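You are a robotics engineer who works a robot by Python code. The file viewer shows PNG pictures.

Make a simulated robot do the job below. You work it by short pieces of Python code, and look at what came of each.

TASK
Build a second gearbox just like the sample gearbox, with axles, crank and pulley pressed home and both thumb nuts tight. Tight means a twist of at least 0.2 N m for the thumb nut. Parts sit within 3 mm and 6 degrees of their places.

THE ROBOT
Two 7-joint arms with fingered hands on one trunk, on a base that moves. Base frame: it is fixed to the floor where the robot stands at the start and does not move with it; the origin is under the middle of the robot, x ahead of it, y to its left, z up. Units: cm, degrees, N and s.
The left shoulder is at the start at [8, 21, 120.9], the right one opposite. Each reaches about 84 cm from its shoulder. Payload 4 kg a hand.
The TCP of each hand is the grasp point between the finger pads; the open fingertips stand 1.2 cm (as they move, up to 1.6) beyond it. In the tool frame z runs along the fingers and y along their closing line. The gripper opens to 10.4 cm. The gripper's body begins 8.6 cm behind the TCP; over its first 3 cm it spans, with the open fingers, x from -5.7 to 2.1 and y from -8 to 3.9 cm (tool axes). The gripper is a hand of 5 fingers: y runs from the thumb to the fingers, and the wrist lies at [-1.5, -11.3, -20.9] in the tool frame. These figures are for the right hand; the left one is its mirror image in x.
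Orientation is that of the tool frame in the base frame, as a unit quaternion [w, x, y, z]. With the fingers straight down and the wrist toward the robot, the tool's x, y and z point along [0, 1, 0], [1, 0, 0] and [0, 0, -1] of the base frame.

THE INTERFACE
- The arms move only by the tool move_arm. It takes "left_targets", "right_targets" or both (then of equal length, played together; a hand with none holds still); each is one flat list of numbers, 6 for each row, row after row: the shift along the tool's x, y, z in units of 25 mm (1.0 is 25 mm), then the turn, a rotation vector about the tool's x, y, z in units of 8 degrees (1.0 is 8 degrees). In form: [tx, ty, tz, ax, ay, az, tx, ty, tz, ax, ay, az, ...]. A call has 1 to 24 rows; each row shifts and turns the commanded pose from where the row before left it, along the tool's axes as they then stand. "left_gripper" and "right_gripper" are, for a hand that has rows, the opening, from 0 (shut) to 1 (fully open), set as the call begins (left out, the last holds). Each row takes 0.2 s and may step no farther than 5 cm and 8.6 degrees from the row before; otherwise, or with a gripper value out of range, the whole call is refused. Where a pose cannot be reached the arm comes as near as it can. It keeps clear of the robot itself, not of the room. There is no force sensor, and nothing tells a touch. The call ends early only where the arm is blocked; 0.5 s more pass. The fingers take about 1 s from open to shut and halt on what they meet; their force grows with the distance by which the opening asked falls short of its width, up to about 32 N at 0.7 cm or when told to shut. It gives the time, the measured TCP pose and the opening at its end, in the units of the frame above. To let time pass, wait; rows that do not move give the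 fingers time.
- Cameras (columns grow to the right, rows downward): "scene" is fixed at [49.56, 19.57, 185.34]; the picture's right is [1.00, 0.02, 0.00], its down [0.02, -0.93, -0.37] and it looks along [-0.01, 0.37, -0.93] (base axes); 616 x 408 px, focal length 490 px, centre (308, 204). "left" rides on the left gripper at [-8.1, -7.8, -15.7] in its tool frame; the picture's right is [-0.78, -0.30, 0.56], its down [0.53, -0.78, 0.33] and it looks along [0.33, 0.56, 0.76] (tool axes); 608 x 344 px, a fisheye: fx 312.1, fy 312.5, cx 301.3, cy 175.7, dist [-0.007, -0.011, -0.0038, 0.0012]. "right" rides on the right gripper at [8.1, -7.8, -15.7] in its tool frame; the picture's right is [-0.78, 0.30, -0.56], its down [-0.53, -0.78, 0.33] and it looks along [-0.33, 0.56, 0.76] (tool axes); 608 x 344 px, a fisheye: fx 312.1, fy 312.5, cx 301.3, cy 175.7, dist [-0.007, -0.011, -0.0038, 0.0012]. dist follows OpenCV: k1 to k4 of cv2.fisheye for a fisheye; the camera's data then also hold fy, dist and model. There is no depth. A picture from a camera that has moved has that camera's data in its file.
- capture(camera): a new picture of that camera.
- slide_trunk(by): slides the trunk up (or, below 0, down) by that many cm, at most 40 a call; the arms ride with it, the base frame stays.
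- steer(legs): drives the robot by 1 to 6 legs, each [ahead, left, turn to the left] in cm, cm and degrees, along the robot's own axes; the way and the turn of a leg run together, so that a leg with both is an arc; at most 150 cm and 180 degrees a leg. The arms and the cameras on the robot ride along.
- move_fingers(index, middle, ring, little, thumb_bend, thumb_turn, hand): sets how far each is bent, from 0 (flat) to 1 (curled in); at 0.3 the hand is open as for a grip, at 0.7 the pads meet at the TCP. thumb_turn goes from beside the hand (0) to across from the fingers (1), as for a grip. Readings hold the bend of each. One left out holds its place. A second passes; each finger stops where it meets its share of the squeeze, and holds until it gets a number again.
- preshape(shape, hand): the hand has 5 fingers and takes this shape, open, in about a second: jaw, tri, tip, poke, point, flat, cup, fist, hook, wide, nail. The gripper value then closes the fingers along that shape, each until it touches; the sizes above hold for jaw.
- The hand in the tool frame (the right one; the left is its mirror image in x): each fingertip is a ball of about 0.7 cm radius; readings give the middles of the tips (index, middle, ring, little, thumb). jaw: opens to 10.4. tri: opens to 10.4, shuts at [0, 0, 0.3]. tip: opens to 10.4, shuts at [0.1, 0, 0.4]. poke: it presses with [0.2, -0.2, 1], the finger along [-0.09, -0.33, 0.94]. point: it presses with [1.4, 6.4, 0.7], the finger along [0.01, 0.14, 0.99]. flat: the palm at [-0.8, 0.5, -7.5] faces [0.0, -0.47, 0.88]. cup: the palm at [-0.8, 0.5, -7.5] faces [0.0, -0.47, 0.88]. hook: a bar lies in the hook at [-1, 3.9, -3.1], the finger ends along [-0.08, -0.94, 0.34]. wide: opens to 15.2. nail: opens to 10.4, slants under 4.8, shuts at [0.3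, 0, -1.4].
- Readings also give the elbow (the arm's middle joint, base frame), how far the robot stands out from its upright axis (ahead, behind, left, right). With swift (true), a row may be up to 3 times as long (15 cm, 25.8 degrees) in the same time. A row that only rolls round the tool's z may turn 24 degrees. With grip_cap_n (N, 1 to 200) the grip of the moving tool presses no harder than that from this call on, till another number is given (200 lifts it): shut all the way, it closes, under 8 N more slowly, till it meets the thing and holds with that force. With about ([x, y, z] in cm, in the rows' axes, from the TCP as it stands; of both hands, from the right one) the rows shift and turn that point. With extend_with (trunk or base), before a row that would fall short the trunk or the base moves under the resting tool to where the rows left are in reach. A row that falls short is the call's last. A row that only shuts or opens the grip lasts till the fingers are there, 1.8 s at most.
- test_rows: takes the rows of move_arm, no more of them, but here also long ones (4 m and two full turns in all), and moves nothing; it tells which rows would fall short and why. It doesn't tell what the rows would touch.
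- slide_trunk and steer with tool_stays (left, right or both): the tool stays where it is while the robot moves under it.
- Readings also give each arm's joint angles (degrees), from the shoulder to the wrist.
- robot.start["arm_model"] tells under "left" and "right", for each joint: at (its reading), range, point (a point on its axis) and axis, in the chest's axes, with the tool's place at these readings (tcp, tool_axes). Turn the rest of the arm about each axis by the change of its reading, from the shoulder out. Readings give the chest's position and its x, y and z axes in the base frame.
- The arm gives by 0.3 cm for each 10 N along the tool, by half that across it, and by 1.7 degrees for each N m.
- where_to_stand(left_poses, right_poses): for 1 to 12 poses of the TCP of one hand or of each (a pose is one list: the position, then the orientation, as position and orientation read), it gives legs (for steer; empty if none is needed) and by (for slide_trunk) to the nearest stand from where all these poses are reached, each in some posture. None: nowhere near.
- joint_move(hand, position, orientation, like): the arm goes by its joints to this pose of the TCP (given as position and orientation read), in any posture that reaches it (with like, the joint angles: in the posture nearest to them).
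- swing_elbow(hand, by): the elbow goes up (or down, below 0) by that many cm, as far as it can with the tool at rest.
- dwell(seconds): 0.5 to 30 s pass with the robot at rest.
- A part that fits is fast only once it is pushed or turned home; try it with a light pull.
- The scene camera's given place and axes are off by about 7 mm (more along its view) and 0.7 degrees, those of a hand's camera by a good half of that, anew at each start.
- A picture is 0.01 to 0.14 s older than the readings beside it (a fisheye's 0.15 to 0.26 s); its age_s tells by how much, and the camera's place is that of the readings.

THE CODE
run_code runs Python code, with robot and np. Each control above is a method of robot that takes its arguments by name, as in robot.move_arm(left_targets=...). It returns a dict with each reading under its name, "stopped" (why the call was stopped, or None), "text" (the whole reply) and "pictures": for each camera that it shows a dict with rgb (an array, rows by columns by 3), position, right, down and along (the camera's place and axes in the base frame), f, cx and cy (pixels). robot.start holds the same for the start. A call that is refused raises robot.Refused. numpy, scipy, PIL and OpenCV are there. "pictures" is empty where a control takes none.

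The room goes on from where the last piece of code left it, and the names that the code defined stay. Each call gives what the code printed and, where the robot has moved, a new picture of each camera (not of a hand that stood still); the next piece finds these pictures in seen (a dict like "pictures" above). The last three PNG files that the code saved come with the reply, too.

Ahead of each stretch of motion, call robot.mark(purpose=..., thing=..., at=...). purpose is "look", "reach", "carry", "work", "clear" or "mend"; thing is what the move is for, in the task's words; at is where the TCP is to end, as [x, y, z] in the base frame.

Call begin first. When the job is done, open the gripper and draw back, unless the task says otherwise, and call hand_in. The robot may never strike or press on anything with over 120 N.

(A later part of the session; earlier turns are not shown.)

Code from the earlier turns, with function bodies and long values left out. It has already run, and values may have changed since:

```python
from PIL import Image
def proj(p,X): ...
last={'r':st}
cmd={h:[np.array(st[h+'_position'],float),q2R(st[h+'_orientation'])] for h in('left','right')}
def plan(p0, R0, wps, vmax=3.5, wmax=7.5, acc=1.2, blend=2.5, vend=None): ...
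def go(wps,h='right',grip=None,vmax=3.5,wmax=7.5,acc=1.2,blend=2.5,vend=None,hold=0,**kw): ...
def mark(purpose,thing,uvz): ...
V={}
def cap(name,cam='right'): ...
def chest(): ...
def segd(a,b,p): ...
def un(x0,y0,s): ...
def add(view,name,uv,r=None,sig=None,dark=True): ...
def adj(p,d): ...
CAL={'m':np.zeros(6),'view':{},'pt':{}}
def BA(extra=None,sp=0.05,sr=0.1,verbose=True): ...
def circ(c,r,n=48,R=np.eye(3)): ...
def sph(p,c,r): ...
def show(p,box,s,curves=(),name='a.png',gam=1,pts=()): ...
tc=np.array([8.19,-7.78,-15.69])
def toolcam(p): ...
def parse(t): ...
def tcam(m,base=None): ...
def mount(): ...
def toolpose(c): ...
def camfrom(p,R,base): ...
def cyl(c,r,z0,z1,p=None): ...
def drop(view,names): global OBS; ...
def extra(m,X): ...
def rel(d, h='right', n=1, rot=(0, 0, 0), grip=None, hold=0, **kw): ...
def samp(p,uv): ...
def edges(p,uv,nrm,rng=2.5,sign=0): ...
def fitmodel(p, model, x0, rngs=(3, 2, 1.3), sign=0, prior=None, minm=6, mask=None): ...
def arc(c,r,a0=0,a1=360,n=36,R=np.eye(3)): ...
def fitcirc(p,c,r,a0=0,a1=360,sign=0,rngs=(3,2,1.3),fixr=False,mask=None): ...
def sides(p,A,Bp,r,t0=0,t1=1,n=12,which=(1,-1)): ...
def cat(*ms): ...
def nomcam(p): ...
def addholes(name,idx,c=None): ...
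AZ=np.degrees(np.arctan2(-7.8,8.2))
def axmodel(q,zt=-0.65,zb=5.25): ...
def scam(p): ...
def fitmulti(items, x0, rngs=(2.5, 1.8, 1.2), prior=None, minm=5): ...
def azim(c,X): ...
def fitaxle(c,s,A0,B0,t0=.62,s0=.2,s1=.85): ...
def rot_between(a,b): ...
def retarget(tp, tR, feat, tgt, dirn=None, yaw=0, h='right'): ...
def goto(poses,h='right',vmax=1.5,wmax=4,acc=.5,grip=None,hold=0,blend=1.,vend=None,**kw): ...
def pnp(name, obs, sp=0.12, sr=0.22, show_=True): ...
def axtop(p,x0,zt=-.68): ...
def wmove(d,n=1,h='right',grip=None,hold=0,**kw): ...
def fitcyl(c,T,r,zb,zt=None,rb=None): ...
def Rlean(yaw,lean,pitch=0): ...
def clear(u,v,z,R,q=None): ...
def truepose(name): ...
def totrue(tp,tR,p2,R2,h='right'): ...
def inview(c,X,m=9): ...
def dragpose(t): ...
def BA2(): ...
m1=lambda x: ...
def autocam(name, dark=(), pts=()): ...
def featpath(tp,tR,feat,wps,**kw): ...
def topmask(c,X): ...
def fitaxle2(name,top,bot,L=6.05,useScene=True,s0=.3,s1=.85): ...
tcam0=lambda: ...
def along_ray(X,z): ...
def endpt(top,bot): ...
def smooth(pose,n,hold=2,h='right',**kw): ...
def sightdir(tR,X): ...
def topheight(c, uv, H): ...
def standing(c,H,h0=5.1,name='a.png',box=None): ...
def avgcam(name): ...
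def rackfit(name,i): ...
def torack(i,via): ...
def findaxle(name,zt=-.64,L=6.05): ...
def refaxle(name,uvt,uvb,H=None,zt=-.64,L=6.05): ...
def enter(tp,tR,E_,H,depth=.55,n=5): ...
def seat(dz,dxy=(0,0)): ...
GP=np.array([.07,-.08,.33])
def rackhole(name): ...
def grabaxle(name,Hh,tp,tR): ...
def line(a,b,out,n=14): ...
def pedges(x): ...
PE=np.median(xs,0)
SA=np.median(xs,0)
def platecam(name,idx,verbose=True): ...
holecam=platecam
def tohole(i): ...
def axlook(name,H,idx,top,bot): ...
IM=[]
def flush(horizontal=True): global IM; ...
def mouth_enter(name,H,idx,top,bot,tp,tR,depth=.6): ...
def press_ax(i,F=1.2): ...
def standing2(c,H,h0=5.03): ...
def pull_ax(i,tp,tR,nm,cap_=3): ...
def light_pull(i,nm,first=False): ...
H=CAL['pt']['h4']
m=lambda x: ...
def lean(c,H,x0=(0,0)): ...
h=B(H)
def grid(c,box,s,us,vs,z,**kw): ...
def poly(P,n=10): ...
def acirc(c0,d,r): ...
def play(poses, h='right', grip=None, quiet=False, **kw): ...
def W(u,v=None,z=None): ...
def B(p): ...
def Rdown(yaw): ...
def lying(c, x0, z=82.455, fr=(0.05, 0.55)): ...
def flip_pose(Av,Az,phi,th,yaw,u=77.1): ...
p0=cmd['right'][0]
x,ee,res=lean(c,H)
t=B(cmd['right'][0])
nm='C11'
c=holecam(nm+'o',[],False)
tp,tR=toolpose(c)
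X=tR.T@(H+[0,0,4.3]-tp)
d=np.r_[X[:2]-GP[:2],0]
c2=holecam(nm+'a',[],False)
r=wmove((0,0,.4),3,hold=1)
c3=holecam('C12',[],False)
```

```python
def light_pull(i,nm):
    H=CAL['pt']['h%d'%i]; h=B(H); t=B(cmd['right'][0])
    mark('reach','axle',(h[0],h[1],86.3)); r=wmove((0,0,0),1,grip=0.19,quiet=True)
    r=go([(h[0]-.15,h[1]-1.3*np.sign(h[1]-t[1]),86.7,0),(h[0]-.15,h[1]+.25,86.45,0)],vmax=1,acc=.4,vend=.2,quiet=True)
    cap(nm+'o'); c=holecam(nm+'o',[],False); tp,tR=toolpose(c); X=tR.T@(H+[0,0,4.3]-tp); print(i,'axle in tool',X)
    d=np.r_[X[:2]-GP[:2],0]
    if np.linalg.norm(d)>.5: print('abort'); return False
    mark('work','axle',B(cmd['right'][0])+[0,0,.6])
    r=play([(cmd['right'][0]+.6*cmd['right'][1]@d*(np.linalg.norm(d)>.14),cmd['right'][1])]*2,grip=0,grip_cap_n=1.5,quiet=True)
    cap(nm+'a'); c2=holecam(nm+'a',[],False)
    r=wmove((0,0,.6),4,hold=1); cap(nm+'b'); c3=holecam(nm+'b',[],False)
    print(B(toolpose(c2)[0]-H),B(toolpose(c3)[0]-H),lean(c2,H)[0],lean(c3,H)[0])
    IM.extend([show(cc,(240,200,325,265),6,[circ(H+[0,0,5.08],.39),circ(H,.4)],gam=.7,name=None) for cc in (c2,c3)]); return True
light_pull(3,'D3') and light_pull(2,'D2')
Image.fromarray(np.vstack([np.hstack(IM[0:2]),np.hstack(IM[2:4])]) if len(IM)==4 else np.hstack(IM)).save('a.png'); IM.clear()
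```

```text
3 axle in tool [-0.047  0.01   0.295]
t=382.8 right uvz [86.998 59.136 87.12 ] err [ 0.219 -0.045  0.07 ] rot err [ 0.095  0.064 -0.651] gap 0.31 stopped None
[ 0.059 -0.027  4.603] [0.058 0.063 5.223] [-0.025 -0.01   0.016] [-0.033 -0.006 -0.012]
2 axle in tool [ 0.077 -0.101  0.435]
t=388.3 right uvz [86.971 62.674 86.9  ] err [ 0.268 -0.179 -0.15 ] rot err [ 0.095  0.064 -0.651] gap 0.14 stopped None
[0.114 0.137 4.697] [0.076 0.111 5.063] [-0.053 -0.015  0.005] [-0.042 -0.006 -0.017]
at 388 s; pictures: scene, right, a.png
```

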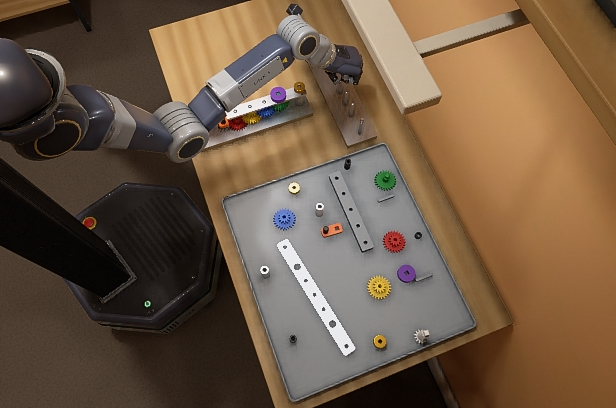

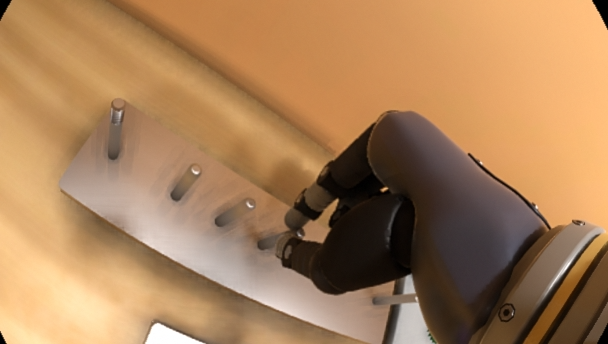

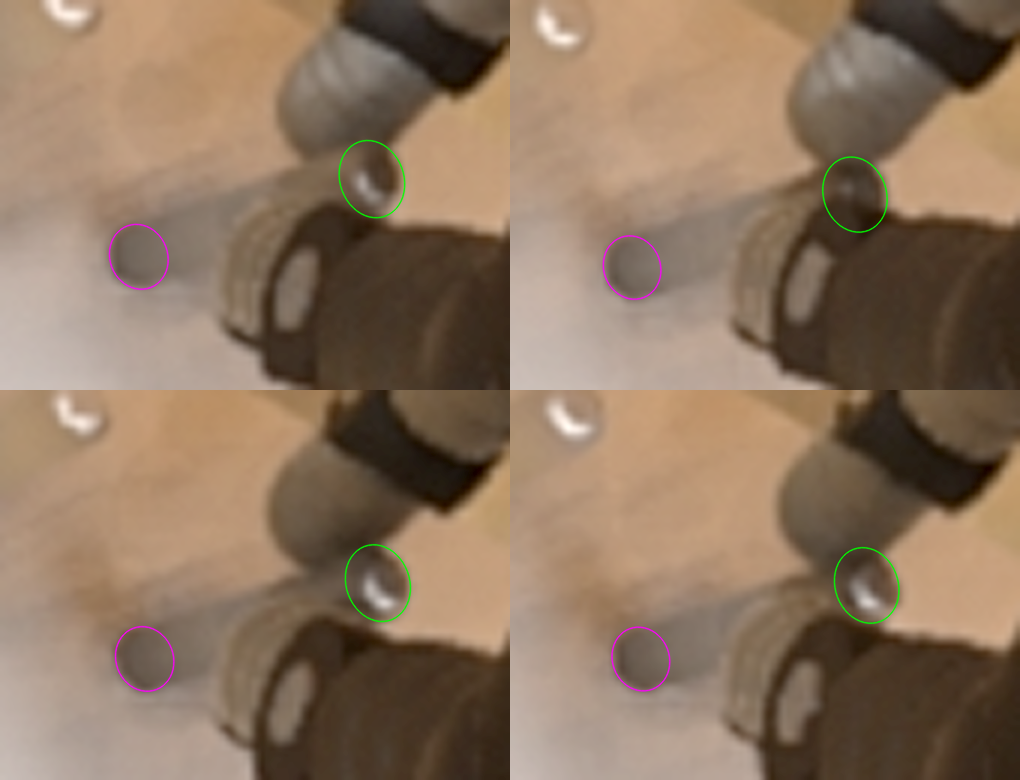

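```python
print(AZ,tc,PE,SA); print({k:B(v).round(2).tolist() for k,v in CAL['pt'].items()})
```

```text
-43.56790381583536 [  8.19  -7.78 -15.69] [82.863 82.747 90.869 90.79  77.298 77.336] [ 52.326 102.146  81.797]
{'a0': [77.05, 40.77, 86.85], 'a1': [77.09, 36.61, 86.85], 'a2': [77.12, 32.42, 86.85], 'a3': [77.11, 28.26, 86.85], 'a4': [77.15, 24.01, 86.85], 'blue': [62.37, 35.95, 82.36], 'crk': [72.64, 29.57, 81.55], 'grn': [87.85, 36.71, 83.79], 'h0': [86.82, 69.81, 81.8], 'h1': [86.83, 66.21, 81.8], 'h2': [86.85, 62.6, 81.8], 'h3': [86.87, 59.0, 81.8], 'h4': [86.9, 55.4, 81.8], 'key': [84.09, 32.43, 81.08], 'knob': [69.95, 29.75, 83.55], 'nut1': [66.95, 41.97, 82.34], 'nut2': [71.5, 3.4, 82.34], 'p0': [60.19, 29.61, 81.21], 'p1': [61.17, 24.4, 81.21], 'p2': [61.83, 20.91, 81.21], 'p3': [62.53, 17.35, 81.21], 'p4': [63.16, 13.81, 81.21], 'p5': [63.83, 10.28, 81.21], 'p6': [64.83, 5.07, 81.21], 'post1': [70.36, 34.58, 84.89], 'post2': [54.2, 25.35, 84.89], 'pul': [82.95, 14.55, 81.75], 'r0': [77.11, 40.79, 82.06], 'r1': [77.15, 36.58, 82.06], 'r2': [77.16, 32.4, 82.06], 'r3': [77.16, 28.21, 82.06], 'r4': [77.21, 23.98, 82.06], 'red': [83.61, 22.24, 82.36], 's1': [60.23, 63.38, 86.88], 's2': [63.84, 63.4, 86.88], 's3': [67.45, 63.41, 86.88], 'snut': [76.39, 63.47, 88.58], 'spL': [80.95, 43.27, 83.43], 'spM': [55.01, 10.28, 82.56], 'spS': [89.12, 21.48, 81.69], 'spul': [71.05, 63.42, 88.43], 'studA': [86.8, 75.09, 88.34], 'studB': [86.89, 50.07, 88.34], 'yel': [76.15, 13.88, 82.36]}
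at 388 s; pictures: none, as the robot has not moved
```

```python
s=robot.capture(camera='scene')['pictures']['scene']
a=show(V['B11'],(0,110,130,344),4,gam=.7,name=None)
b=show(V['w1'],(0,0,608,344),1.5,gam=.8,name=None)
d_=show(V['sc'],(185,75,320,155),6.7,gam=.8,name=None) if V['sc']['rgb'].shape[1]==616 else None
Hh_=max(a.shape[0],b.shape[0]+d_.shape[0]); can=np.zeros((Hh_,a.shape[1]+max(b.shape[1],d_.shape[1]),3),np.uint8)
can[:a.shape[0],:a.shape[1]]=a; can[:b.shape[0],a.shape[1]:a.shape[1]+b.shape[1]]=b; can[b.shape[0]:b.shape[0]+d_.shape[0],a.shape[1]:a.shape[1]+d_.shape[1]]=d_
Image.fromarray(can).save('a.png')
```

```text
at 388 s; pictures: a.png
```

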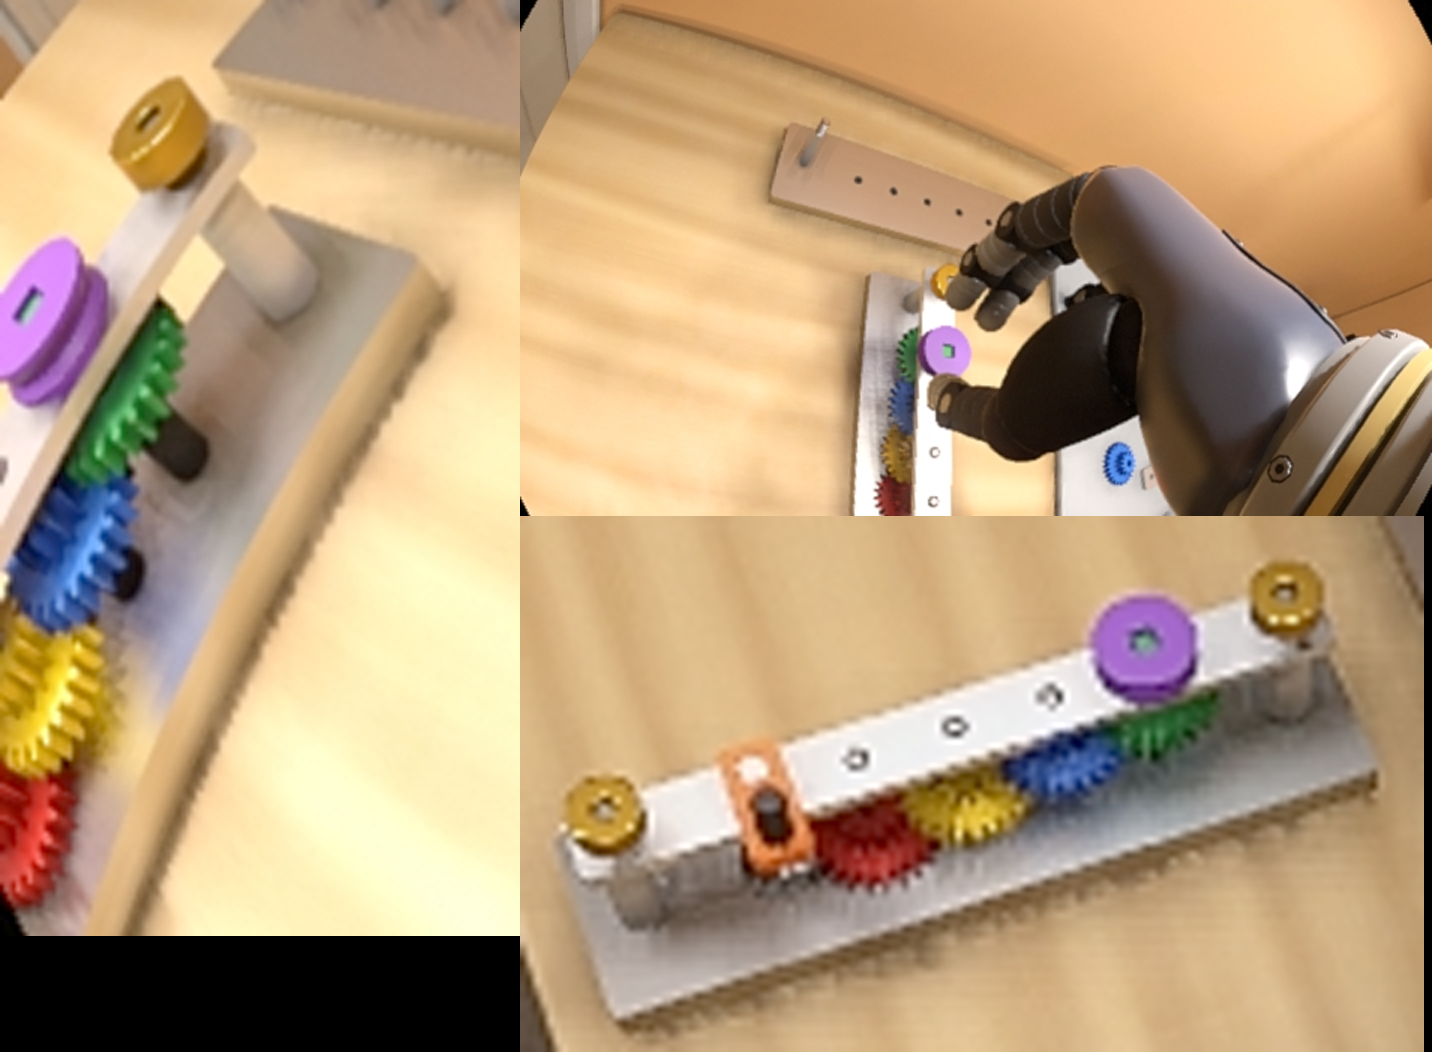

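```python
def tube_model(c,top,bot,ro,ri,fr=(.25,.9),bore=True,far=(100,260),near=80):
    ax=(top-bot)/np.linalg.norm(top-bot); v=c['position']-top; v-=ax*(v@ax); v/=np.linalg.norm(v); Rr=np.c_[v,np.cross(ax,v),ax]
    ms=[arc(top,ro,far[0],far[1],16,Rr),arc(bot,ro,-near,near,16,Rr),sides(c,top,bot,ro,fr[0],fr[1],6)]
    if bore: ms.append(arc(top,ri,0,360,20,Rr))
    return cat(*ms)
def fit_standing(c,T,ro,ri,hh,sign=1,box=None,name='a.png',rngs=(4,2.5,1.3),mask=None,s=9):
    x0=np.r_[T[:2],ro,ri,hh]
    m=lambda x: tube_model(c,np.r_[x[:2],T[2]],np.r_[x[:2],T[2]-x[4]],x[2],x[3])
    x,e,res=fitmodel(c,m,x0,rngs=rngs,sign=sign,prior=lambda x:(x-x0)[2:]/[.03,.03,.1],mask=mask)
    X=np.r_[x[:2],T[2]]; print('found',B(X),'off map',B(X-T)[:2],'ro ri h',x[2:],'res %.2f n %d'%(res,len(e)))
    u,v=proj(c,X-[0,0,hh/2])[0]
    im=show(c,box or (u-50,v-40,u+50,v+40),s,[circ(X,x[2]),circ(X,x[3]),circ(X-[0,0,x[4]],x[2])],name,pts=e,gam=.75)
    return X
def approach(thing,T,zg,grip,via,yaw=0,up=2.3,feat=None,**kw):
    R=Rdown(yaw) if np.isscalar(yaw) else yaw; feat=GP if feat is None else feat
    e=B(np.r_[T[:2],zg]-R@feat)+[-.17,.2,up]; mark('reach',thing,e)
    return go(via+[(e[0],e[1],e[2]+2.5,R),(*e,R)],grip=grip,blend=2.5,vend=.3,hold=1,**kw)
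t=B(cmd['right'][0]); T=CAL['pt']['spL']
mark('clear','axle',t+[0,0,3]); r=wmove((0,0,0),1,grip=0.25,quiet=True)
approach('spacer',T,82.73,0.25,[(t[0],t[1],90.2,0),(83,54,91.5,0)])
cap('E1'); c=avgcam('E1'); tp,tR=toolpose(c); X=fit_standing(c,T,.735,.43,2.9)
```

```text
t=392.7 right uvz [80.984 43.263 85.43 ] err [ 0.128 -0.139  0.07 ] rot err [ 0.095  0.064 -0.651] gap 2.52 stopped None
found [81.072 43.27  83.43 ] off map [ 0.126 -0.002] ro ri h [0.736 0.429 3.034] res 0.14 n 64
at 393 s; pictures: scene, right, a.png
```

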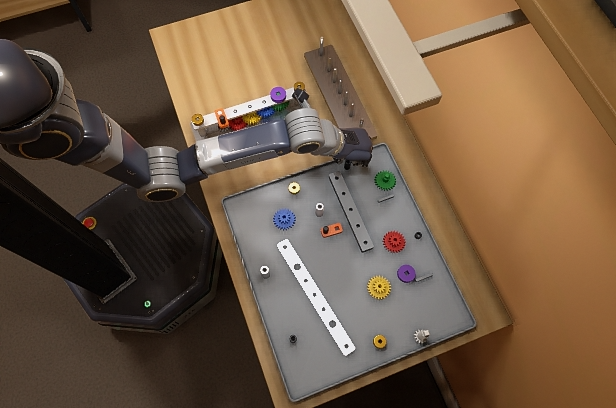

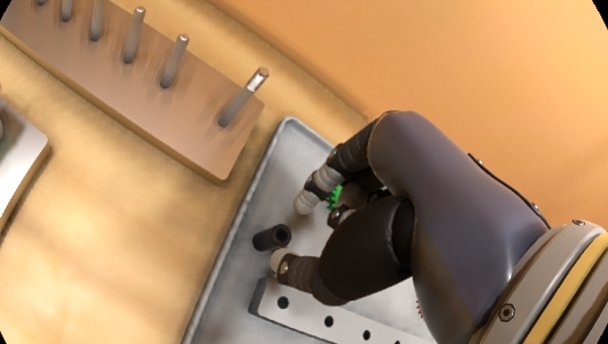

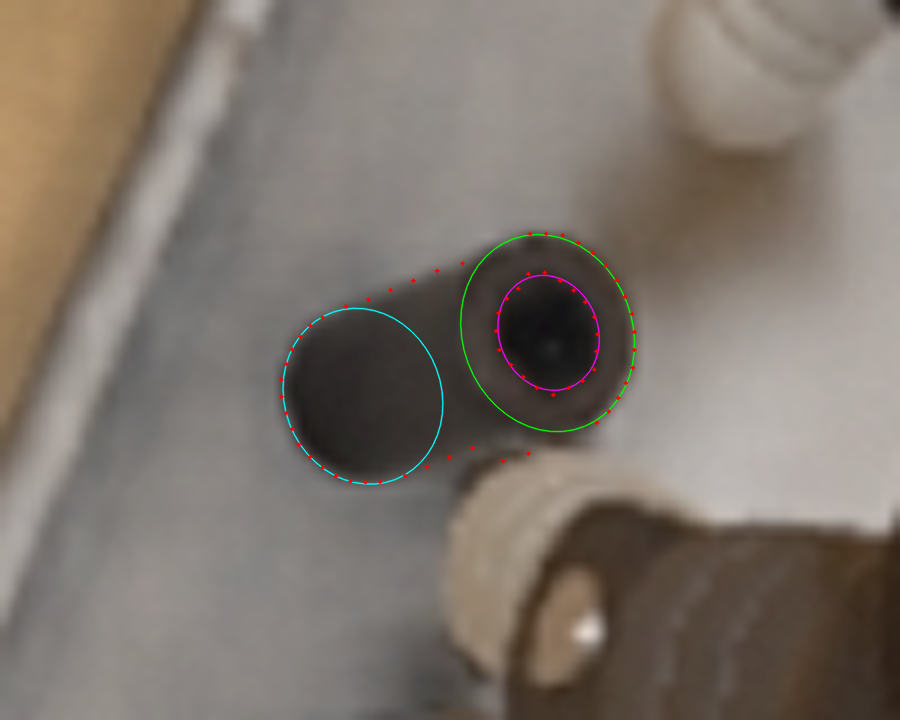

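```python
def fit_tool(name,top,bot,ro,ri,sign=1,rngs=(3,2,1.3),mask=None,tilt=True,im='a.png',box=(235,195,335,275),s=9,bore=True,fr=(.45,.9),far=(110,230)):
    q=tcam(CAL['m'],V[name]); x0=np.r_[top[:2],(bot-top)[:2]]
    L=np.linalg.norm(bot-top)
    def tb(x): return np.r_[x[:2],top[2]],np.r_[x[:2]+x[2:],top[2]+np.sqrt(L*L-x[2]**2-x[3]**2)]
    m=lambda x: tube_model(q,*tb(x),ro,ri,fr=fr,bore=bore,far=far)
    x,e,res=fitmodel(q,m,x0,rngs=rngs,sign=sign,mask=mask,prior=lambda x:(x-x0)[2:]/(.1 if tilt else .002))
    a,b=tb(x); ax=(b-a)/L; print('in hand top',a,'bot',b,'res %.2f n %d'%(res,len(e)))
    o=show(q,box,s,[acirc(a,ax,ro),acirc(a,ax,ri),acirc(b,ax,ro)],im,pts=e,gam=.75)
    if im is None: IM.append(o)
    return a,b
def grab_tube(thing,nm,X,tp,tR,zg,ro,ri,hh,capn=6,sign=1,feat=None):
    feat=GP if feat is None else feat
    pz=retarget(tp,tR,feat,np.r_[X[:2],zg]); mark('reach',thing,B(pz[0])); smooth(pz,5,hold=1)
    cap(nm+'o'); tp,tR=toolpose(avgcam(nm+'o')); zt=tp[2]-X[2]
    top=np.r_[feat[:2],zt]; a,b=fit_tool(nm+'o',top,top+[0,0,hh],ro,ri,sign,tilt=False,im=None,s=7)
    d=np.r_[a[:2]-feat[:2],0]
    if abs(d[0])>.14 or abs(d[1])>.25: smooth((cmd['right'][0]+.7*cmd['right'][1]@d,cmd['right'][1]),2,hold=0,quiet=True)
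    r=wmove((0,0,0),1,grip=0,grip_cap_n=capn,hold=1); print(r['right_fingertips'][0],r['right_fingertips'][4])
    cap(nm); tp,tR=toolpose(avgcam(nm)); zt=(zt+tp[2]-X[2])/2
    top=np.r_[feat[:2],zt]; a,b=fit_tool(nm,top,top+[0,0,hh],ro,ri,sign,im=None,s=7); flush(); return a,b
top,bot=grab_tube('spacer','E2',X+[0,0,.1]*0,tp,tR,82.75,.736,.45,3.0) if False else grab_tube('spacer','E2',X,tp,tR,82.75,.736,.45,3.0)
```

```text
t=394.0 right uvz [81.109 43.148 83.01 ] err [ 0.08  -0.205 -0.016] rot err [ 0.095  0.064 -0.651] gap 2.52 stopped None
in hand top [ 0.059 -0.174 -0.438] bot [ 0.059 -0.173  2.562] res 0.28 n 64
t=395.3 right uvz [81.1   43.151 83.03 ] err [ 0.071 -0.201  0.004] rot err [ 0.095  0.064 -0.651] gap 0.98 stopped None
[0.08, 1.19, 0.44] [-0.03, -1.34, 0.34]
in hand top [-0.061 -0.007 -0.43 ] bot [-0.042 -0.091  2.569] res 0.15 n 56
at 395 s; pictures: scene, right, a.png
```

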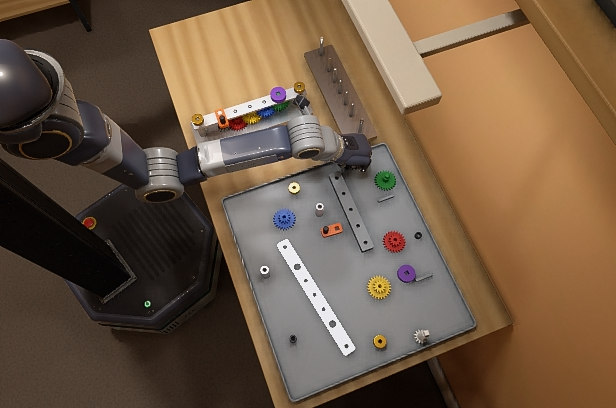

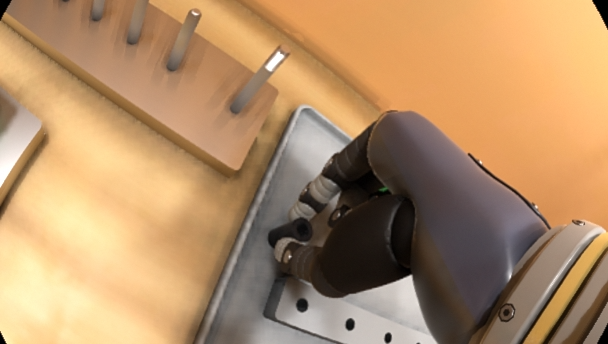

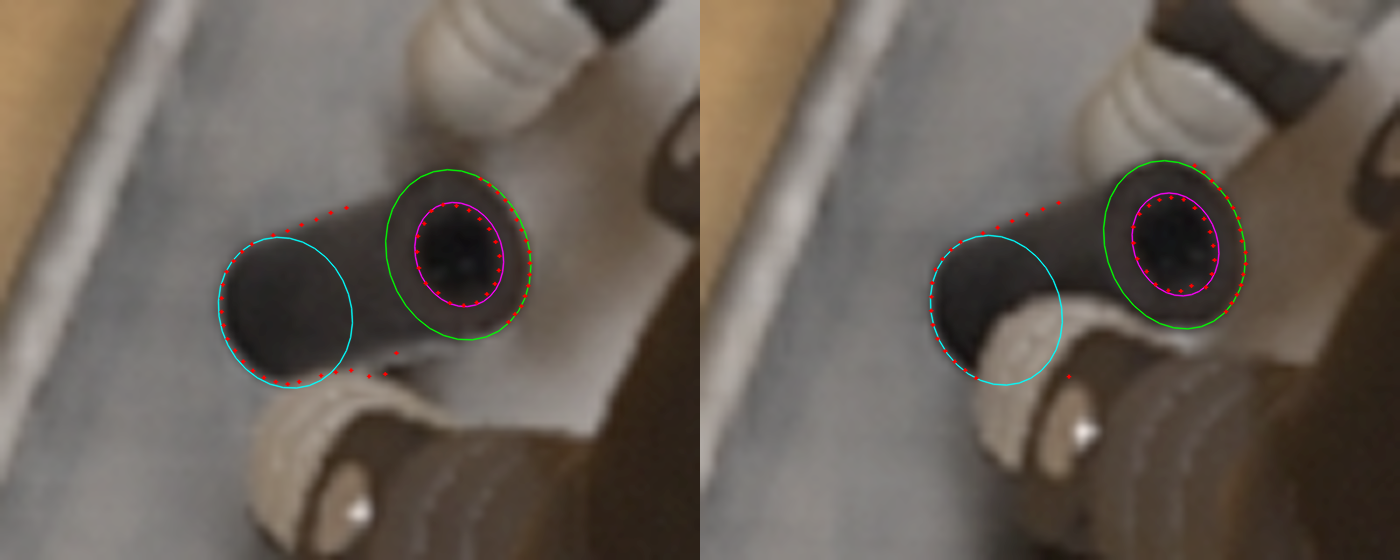

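```python
ZT=5.2
def carry_to(thing,Xtop,bot,via,gap=1.0,R=None,lift=2.0,**kw):
    R=Rdown(0) if R is None else R; t=B(cmd['right'][0]); e=B(Xtop+[0,0,gap]-R@bot)+[-.17,.2,0]; mark('carry',thing,e)
    ps=plan(*cmd['right'],[(W(t[0],t[1],t[2]+lift),cmd['right'][1])],1.2,4,.6,vend=1.2)
    ws=[(W(*w[:3]),(Rdown(w[3]) if np.isscalar(w[3]) else w[3])) for w in via]
    ps+=plan(*ps[-1],ws+[(W(e[0],e[1],e[2]+1.5),R),(W(*e),R)],kw.pop('vmax',3.2),7,1.1,2.5,vend=.25)
    r=play(ps+[ps[-1]],**kw); print(r['right_fingertips'][0],r['right_fingertips'][4])
H=CAL['pt']['h4']
carry_to('spacer',H+[0,0,ZT],bot,[(82,48,91,0)])
cap('E3'); c=holecam('E3',[]); tp,tR=toolpose(c); top,bot=fit_tool('E3',top,bot,.736,.43,im=None)
d=B(tR@(bot-top)); print('tilt',np.degrees(d[:2]/-d[2]),'bot-axle top',B(tp+tR@bot-H-[0,0,ZT]))
IM.append(show(c,(205,195,305,275),9,[circ(CAL['pt']['h%d'%i]+[0,0,5.08],.39) for i in (3,4)],name=None,gam=.75)); flush()
```

```text
t=398.1 right uvz [86.902 55.562 90.63 ] err [ 0.084 -0.081  0.065] rot err [ 0.031  0.159 -0.651] gap 1.0 stopped None
[0.08, 1.19, 0.44] [-0.03, -1.34, 0.34]
platecam E3 [ 0.036 -0.008  0.013  0.001  0.068  0.021] med 0.08
in hand top [-0.084  0.01  -0.43 ] bot [-0.071 -0.088  2.568] res 0.12 n 58
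tilt [-1.919  0.265] bot-axle top [-0.082  0.069  1.087]
at 398 s; pictures: scene, right, a.png
```

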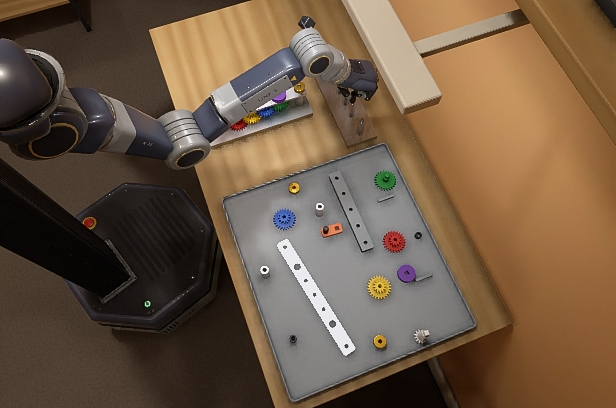

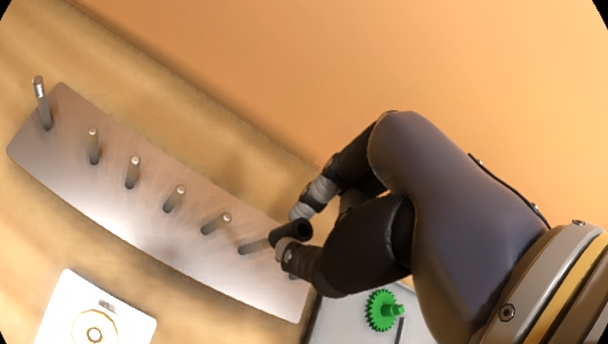

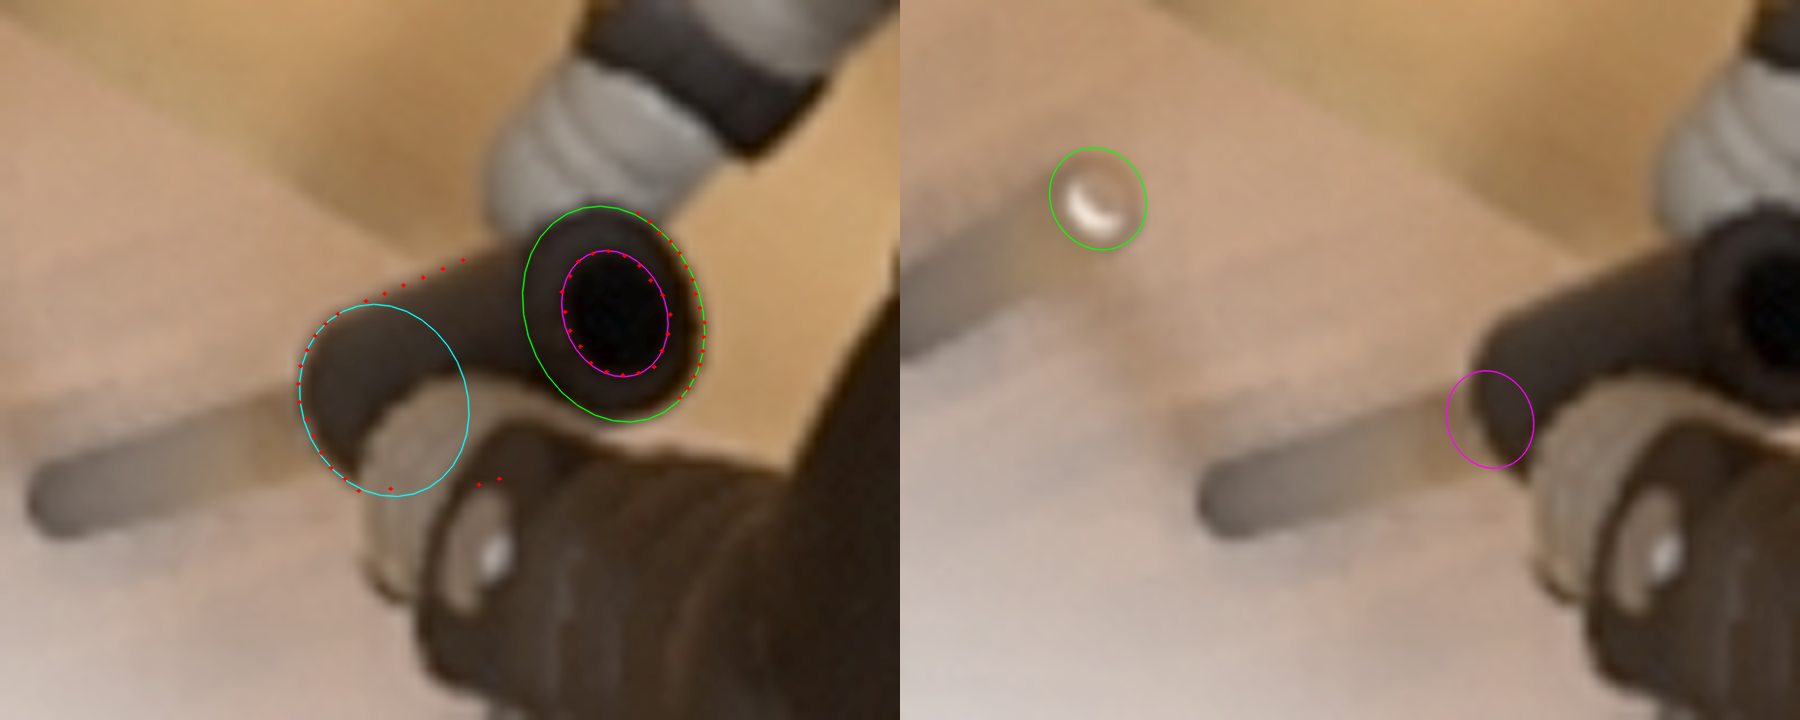

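```python
def thread_on(thing,nm,Xtop,top,bot,tp,tR,depth=.9,camf=None,gap=.2,yaw=0,lim=.25):
    camf=camf or (lambda n:holecam(n,[],False))
    pz=retarget(tp,tR,bot,Xtop+[0,0,gap],bot-top,yaw); mark('carry',thing,B(pz[0])); smooth(pz,4,hold=1,quiet=True)
    cap(nm+'a'); c=camf(nm+'a'); tp,tR=toolpose(c); off=tp+tR@bot-Xtop; d=B(tR@(bot-top)); print('at tip',B(off),'tilt',np.degrees(d[:2]/-d[2]))
    if np.linalg.norm(off[:2])>lim: print('too far off'); return c,tp,tR,False
    p0,R0=cmd['right']; dd=np.r_[-off[:2]*.8,0]; dz=off[2]+depth; mark('carry',thing,B(p0+dd-[0,0,dz]))
    r=play([(p0+dd*a-[0,0,dz*b],R0) for a,b in ((.6,0.02),(1,.1),(1,.3),(1,.6),(1,1),(1,1))]); print(r['right_fingertips'][0],r['right_fingertips'][4])
    cap(nm+'b'); c=camf(nm+'b'); tp,tR=toolpose(c); print('in',B(tp+tR@bot-Xtop))
    return c,tp,tR,True
c,tp,tR,ok=thread_on('spacer','E4',H+[0,0,ZT],top,bot,tp,tR)
a,b=fit_tool('E4b' if ok else 'E4a',top,bot,.736,.43)
```

```text
at tip [-0.012  0.051  0.141] tilt [0.233 0.329]
t=400.5 right uvz [86.898 55.553 88.77 ] err [0.074 0.007 0.132] rot err [ 0.233 -0.305 -0.551] gap 1.0 stopped None
[0.08, 1.19, 0.44] [0.07, -1.38, 0.27]
in [ 0.03   0.054 -0.601]
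in hand top [ 0.049 -0.044 -0.43 ] bot [-0.143 -0.085  2.563] res 0.11 n 55
at 401 s; pictures: scene, right, a.png
```

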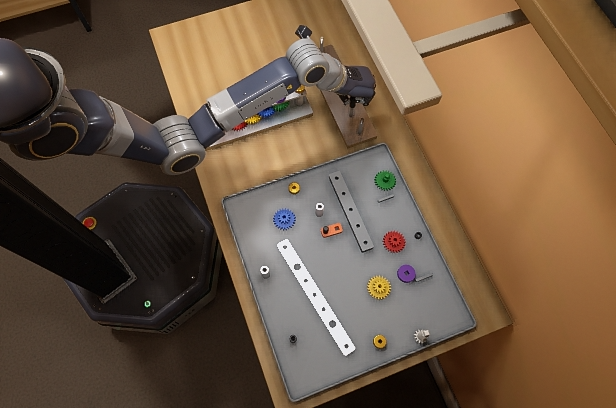

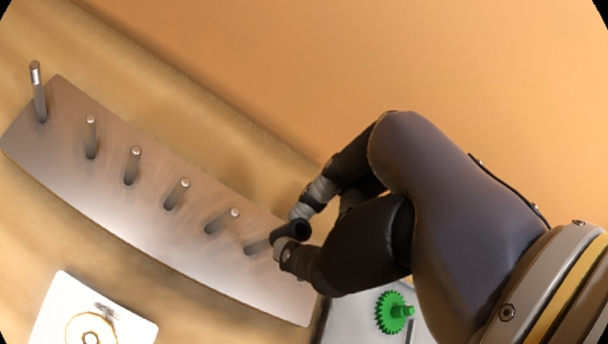

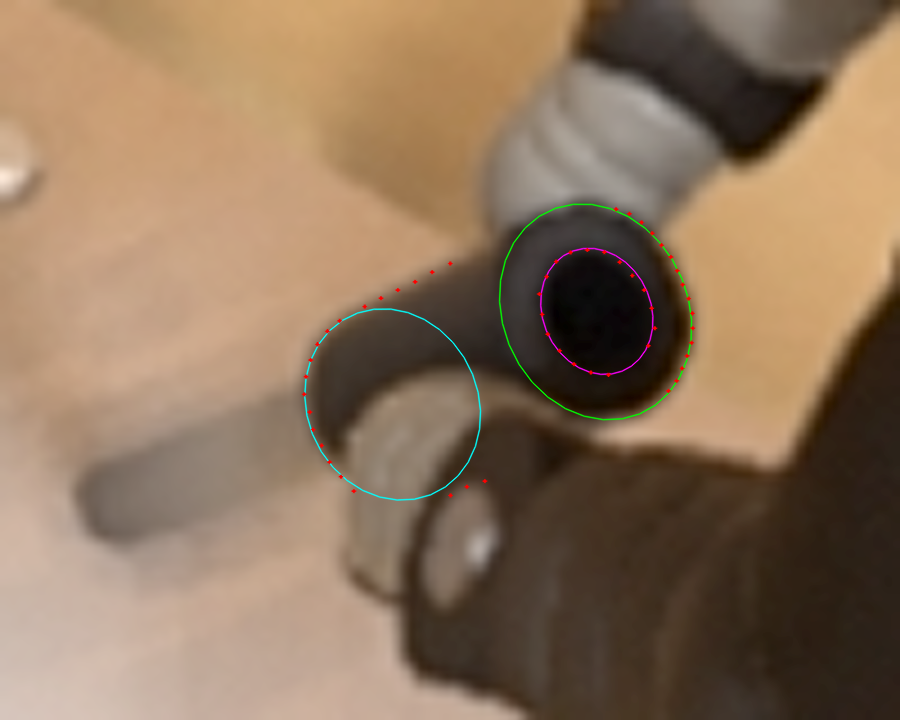

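```python
def slide_down(thing,nm,Hseat,top,bot,tp,tR,dxy=(0,0),clear_=.06,grip=0.25,n=6,release=True):
    dz=(tp+tR@bot)[2]-Hseat[2]-clear_; p=cmd['right'][0]+W(*dxy,-dz); mark('carry',thing,B(p))
    p0,R0=cmd['right']; ts=(1-np.cos(np.linspace(0,np.pi,n+1)[1:]))/2
    r=play([(p0+W(*dxy,0)*min(1,3*t_)-[0,0,dz*t_],R0) for t_ in ts]); print(r['right_fingertips'][0],r['right_fingertips'][4])
    cap(nm)
    if release: mark('clear',thing,B(p)); wmove((0,0,0),1,grip=grip,quiet=True); cap(nm+'r')
slide_down('spacer','E5',H,top,bot,tp,tR,(0,-.08))
c=holecam('E5',[]); c2=holecam('E5r',[])
Image.fromarray(np.hstack([show(cc,(245,195,335,270),7,[circ(H,.736),circ(H+[0,0,3],.736),circ(H+[0,0,5.08],.39)],name=None,gam=.75) for cc in (c,c2)])).save('a.png')
```

```text
t=402.0 right uvz [87.033 55.379 84.31 ] err [ 0.209 -0.086  0.211] rot err [ 0.392 -0.336 -0.549] gap 1.04 stopped None
[0.08, 1.19, 0.44] [-0.01, -1.42, 0.29]
platecam E5 [ 0.034 -0.033 -0.232  0.01   0.     0.146] med 0.12
platecam E5r [-0.039  0.009 -0.009 -0.057 -0.029  0.054] med 0.08
at 403 s; pictures: scene, right, a.png
```

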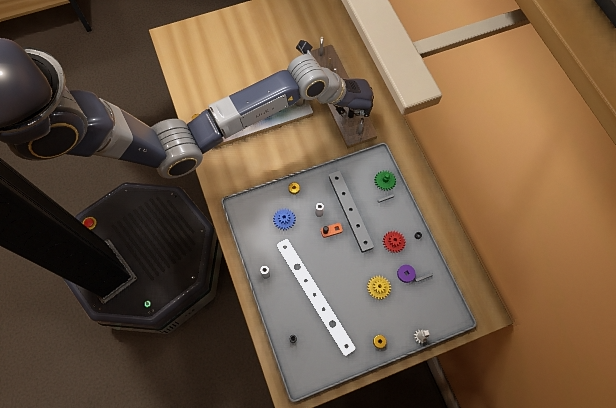

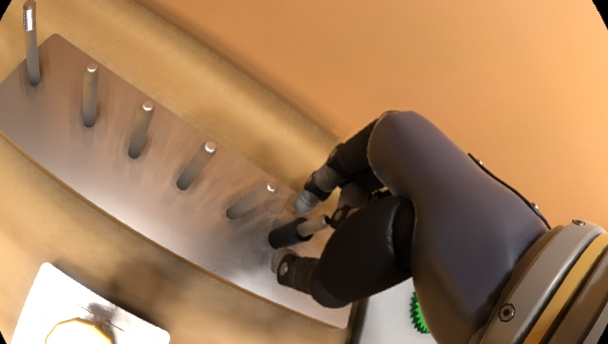

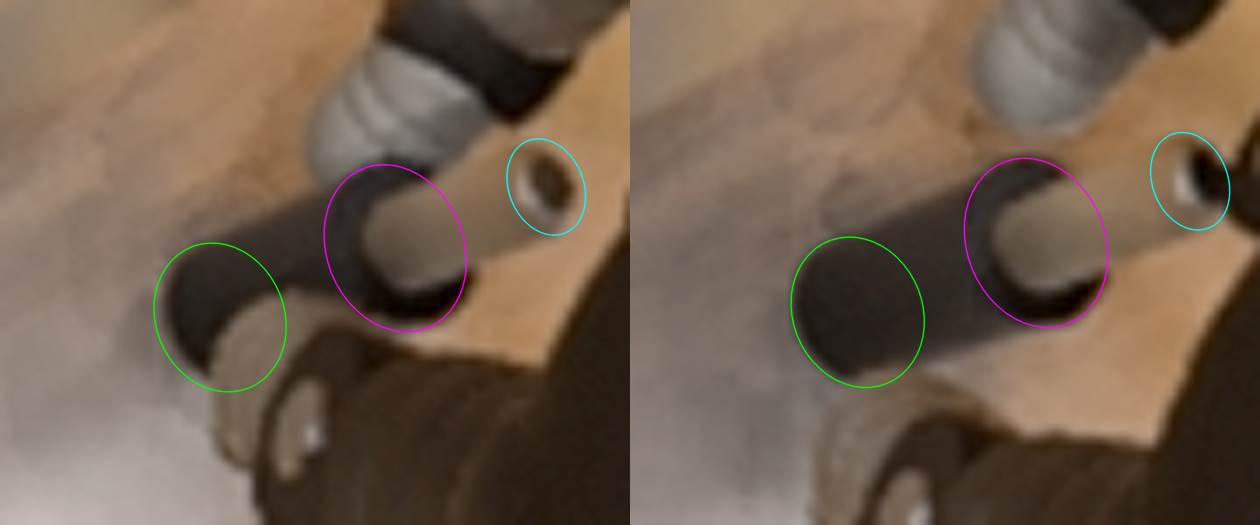

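```python
for n,(u,v,z) in dict(spM=(55,10.3,82.3),spS=(89.1,21.5,81.7),red=(83.6,22.2,82.5),yel=(76.1,13.9,82.5),blue=(62.4,36,82.5),grn=(87.9,36.7,82.5),wht=(79.5,2,86),post2=(54.2,25.4,84.5),nut2=(71.5,3.4,82.3),pul=(83,14.5,81.8),plate=(62.5,17.3,82)).items():
    for yaw in (0,-20,-40):
        print(n,yaw,end=' '); clear(u,v,z,Rdown(yaw))
```

```text
spM 0 e0.00 q [ 68.  25.  34.  73.  23. -88. -80.] el [40. 38. 99.] wr [ 44.   9. 103.] arm-sample 29.2 cam [46.5 18.9 98.9] handbase [50.   9.3 95.3]
spM -20 e0.00 q [ 60.  19.  38.  82.  20. -77. -60.] el [38. 42. 98.] wr [ 44.  13. 103.] arm-sample 26.8 cam [50.  21.3 98.9] handbase [50.  11.1 95.3]
spM -40 e0.00 q [ 51.  13.  40.  88.  12. -66. -35.] el [36. 45. 97.] wr [ 45.  16. 103.] arm-sample 25.4 cam [54.  22.3 98.9] handbase [50.5 12.7 95.3]
spS 0 e0.00 q [ 45.  56.  19.  20.  10. -46. -46.] el [ 53.  36. 109.] wr [ 78.  20. 103.] arm-sample 30.4 cam [80.6 30.1 98.3] handbase [84.1 20.5 94.7]
spS -20 e0.00 q [ 41.  50.  15.  30.  -4. -43. -13.] el [ 52.  39. 106.] wr [ 78.  24. 103.] arm-sample 27.3 cam [84.1 32.5 98.3] handbase [84.1 22.3 94.7]
spS -40 e0.00 q [ 37.  50.  12.  30. -23. -45.  23.] el [ 52.  40. 106.] wr [ 79.  28. 103.] arm-sample 26.1 cam [88.1 33.5 98.3] handbase [84.6 23.9 94.7]
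red 0 e0.00 q [ 43.  42.  18.  47.  13. -58. -45.] el [ 49.  39. 103.] wr [ 72.  21. 103.] arm-sample 26.1 cam [75.1 30.8 99.1] handbase [78.6 21.2 95.5]
red -20 e0.00 q [ 38.  38.  18.  53.  -1. -53. -16.] el [ 47.  41. 102.] wr [ 72.  25. 103.] arm-sample 24.1 cam [78.6 33.2 99.1] handbase [78.6 23.  95.5]
red -40 e0.00 q [ 32.  37.  20.  54. -20. -53.  14.] el [ 48.  43. 102.] wr [ 74.  28. 103.] arm-sample 22.6 cam [82.6 34.2 99.1] handbase [79.1 24.6 95.5]
yel 0 e0.00 q [ 55.  40.  22.  49.  17. -66. -59.] el [ 47.  36. 103.] wr [ 65.  12. 103.] arm-sample 28.9 cam [67.6 22.5 99.1] handbase [71.1 12.9 95.5]
yel -20 e0.00 q [ 49.  35.  22.  58.   7. -59. -34.] el [ 45.  39. 101.] wr [ 65.  16. 103.] arm-sample 26.5 cam [71.1 24.9 99.1] handbase [71.1 14.7 95.5]
yel -40 e0.00 q [ 42.  33.  24.  61. -10. -55.  -5.] el [ 45.  41. 101.] wr [ 66.  20. 103.] arm-sample 24.6 cam [75.1 25.9 99.1] handbase [71.6 16.3 95.5]
blue 0 e0.00 q [ 17. -10.  28. 106.  21. -64. -28.] el [24. 47. 98.] wr [ 51.  35. 103.] arm-sample 28.4 cam [53.9 44.6 99.1] handbase [57.4 35.  95.5]
blue -20 e0.00 q [ 16. -13.  20. 109.   1. -60.   5.] el [23. 46. 98.] wr [ 51.  38. 103.] arm-sample 26.0 cam [57.4 47.  99.1] handbase [57.4 36.8 95.5]
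blue -40 e0.00 q [ 15. -12.  13. 108. -18. -66.  36.] el [23. 46. 98.] wr [ 53.  42. 103.] arm-sample 22.8 cam [61.4 48.  99.1] handbase [57.9 38.4 95.5]
grn 0 e0.00 q [ 26.  37.  14.  53.   5. -54. -22.] el [ 48.  45. 102.] wr [ 77.  35. 103.] arm-sample 21.2 cam [79.4 45.3 99.1] handbase [82.9 35.7 95.5]
grn -20 e0.00 q [ 20.  36.  15.  55. -14. -53.   8.] el [ 48.  46. 102.] wr [ 77.  39. 103.] arm-sample 19.5 cam [82.9 47.7 99.1] handbase [82.9 37.5 95.5]
grn -40 e0.00 q [ 17.  39.  14.  51. -31. -58.  38.] el [ 49.  47. 102.] wr [ 78.  43. 103.] arm-sample 18.5 cam [86.9 48.7 99.1] handbase [83.4 39.1 95.5]
wht 0 e1.45 q [ 69.  69.  27.   4.  10. -51. -69.] el [ 50.  26. 114.] wr [ 67.   2. 107.] arm-sample 41.7 cam [ 71.   10.6 102.6] handbase [74.5  1.  99. ]
wht -20 e0.00 q [ 65.  64.  21.  14.   6. -47. -43.] el [ 50.  28. 112.] wr [ 68.   4. 107.] arm-sample 39.3 cam [ 74.5  13.  102.6] handbase [74.5  2.8 99. ]
wht -40 e0.00 q [ 60.  57.  17.  26.  -7. -46. -11.] el [ 50.  31. 109.] wr [ 70.   8. 107.] arm-sample 35.7 cam [ 78.5  14.  102.6] handbase [75.   4.4 99. ]
post2 0 e0.00 q [ 34.  -5.  45. 106.  35. -82. -58.] el [28. 49. 97.] wr [ 43.  24. 105.] arm-sample 29.0 cam [ 45.7  34.  101.1] handbase [49.2 24.4 97.5]
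post2 -20 e0.00 q [ 28. -15.  41. 112.  26. -67. -28.] el [23. 49. 98.] wr [ 43.  28. 105.] arm-sample 32.8 cam [ 49.2  36.4 101.1] handbase [49.2 26.2 97.5]
post2 -40 e0.00 q [ 28. -18.  31. 115.   7. -62.   4.] el [21. 49. 99.] wr [ 45.  32. 105.] arm-sample 32.7 cam [ 53.2  37.4 101.1] handbase [49.7 27.8 97.5]
nut2 0 e0.00 q [ 71.  55.  25.  24.  16. -63. -74.] el [ 47.  28. 108.] wr [ 60.   2. 103.] arm-sample 37.8 cam [63.  12.  98.9] handbase [66.5  2.4 95.3]
nut2 -20 e0.00 q [ 65.  46.  23.  41.  12. -57. -50.] el [ 46.  32. 104.] wr [ 60.   6. 103.] arm-sample 33.3 cam [66.5 14.4 98.9] handbase [66.5  4.2 95.3]
nut2 -40 e0.00 q [ 59.  41.  23.  48.  -2. -52. -22.] el [ 46.  35. 103.] wr [ 62.  10. 103.] arm-sample 30.3 cam [70.5 15.4 98.9] handbase [67.   5.8 95.3]
pul 0 e0.00 q [ 54.  53.  21.  27.  14. -54. -57.] el [ 51.  34. 107.] wr [ 72.  13. 103.] arm-sample 31.9 cam [74.5 23.1 98.4] handbase [78.  13.5 94.8]
pul -20 e0.00 q [ 49.  46.  18.  38.   3. -49. -27.] el [ 49.  37. 105.] wr [ 72.  17. 103.] arm-sample 28.5 cam [78.  25.5 98.4] handbase [78.  15.3 94.8]
pul -40 e0.00 q [ 44.  44.  18.  42. -16. -47.   5.] el [ 49.  39. 104.] wr [ 73.  21. 103.] arm-sample 26.6 cam [82.  26.5 98.4] handbase [78.5 16.9 94.8]
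plate 0 e0.00 q [ 52.  19.  33.  80.  23. -80. -66.] el [39. 43. 98.] wr [ 51.  16. 103.] arm-sample 25.8 cam [54.  25.9 98.6] handbase [57.5 16.3 95. ]
plate -20 e0.00 q [ 43.  13.  35.  87.  17. -69. -42.] el [36. 45. 97.] wr [ 51.  20. 103.] arm-sample 25.1 cam [57.5 28.3 98.6] handbase [57.5 18.1 95. ]
plate -40 e0.00 q [ 35.   9.  35.  91.   3. -61. -12.] el [34. 46. 97.] wr [ 53.  23. 103.] arm-sample 25.3 cam [61.5 29.3 98.6] handbase [58.  19.7 95. ]
at 403 s; pictures: none, as the robot has not moved
```

```python
t=B(cmd['right'][0]); T=CAL['pt']['spM']
approach('spacer',T,81.9,0.25,[(t[0],t[1],91,0),(80,48,92,-3)],yaw=-20,vmax=4.5,acc=1.4)
cap('F1'); c=avgcam('F1'); tp,tR=toolpose(c); X=fit_standing(c,T,.735,.43,2.0)
```

```text
t=407.3 right uvz [54.885 10.3   84.4  ] err [-0.008 -0.089 -0.13 ] rot err [ 0.198 -0.163  0.107] gap 2.72 stopped None
found [54.959 10.494 82.562] off map [-0.052  0.212] ro ri h [0.729 0.413 1.91 ] res 0.13 n 64
at 407 s; pictures: scene, right, a.png
```

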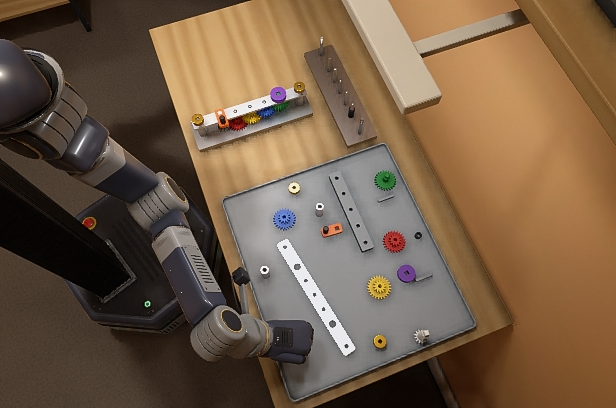

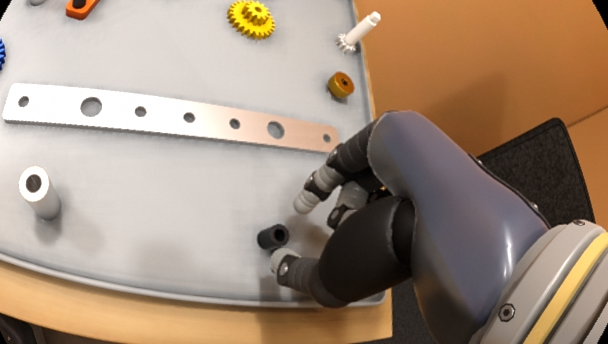

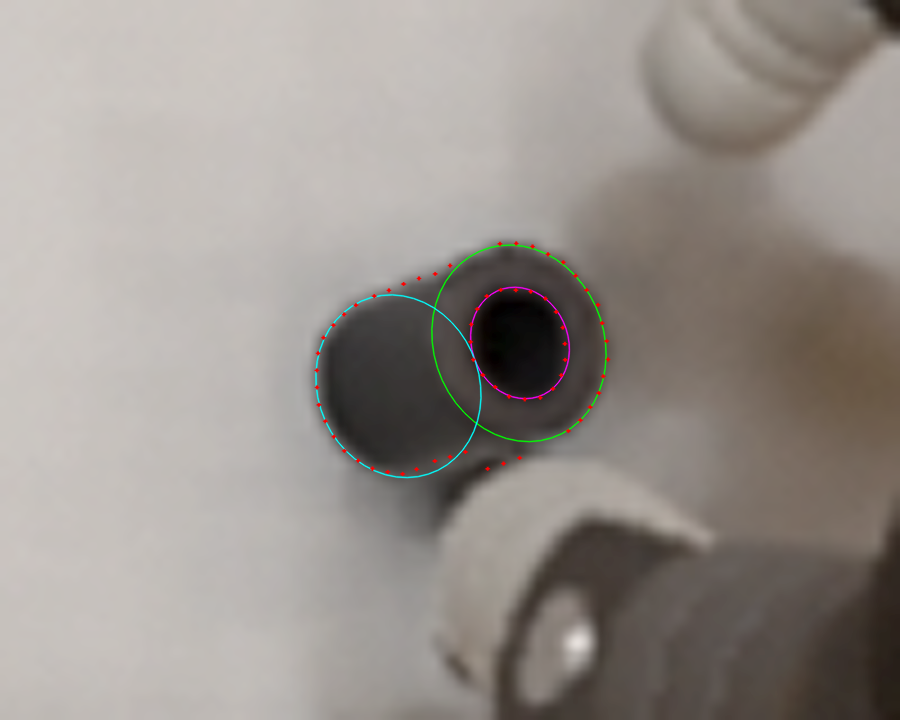

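```python
top,bot=grab_tube('spacer','F2',X,tp,tR,81.85,.73,.42,1.98)
```

```text
t=408.6 right uvz [55.09  10.487 82.15 ] err [ 0.106 -0.001 -0.087] rot err [ 0.198 -0.163 -0.055] gap 2.72 stopped None
in hand top [-0.014  0.029 -0.317] bot [-0.014  0.029  1.663] res 0.21 n 59
t=410.3 right uvz [55.099 10.483 82.16 ] err [ 0.115 -0.004 -0.077] rot err [ 0.198 -0.163 -0.055] gap 0.0 stopped None
[0.12, 0.51, 0.47] [-0.01, -0.9, 0.26]
in hand top [ 0.214 -0.157 -0.311] bot [ 0.19  -0.177  1.669] res 0.31 n 40
at 410 s; pictures: scene, right, a.png
```

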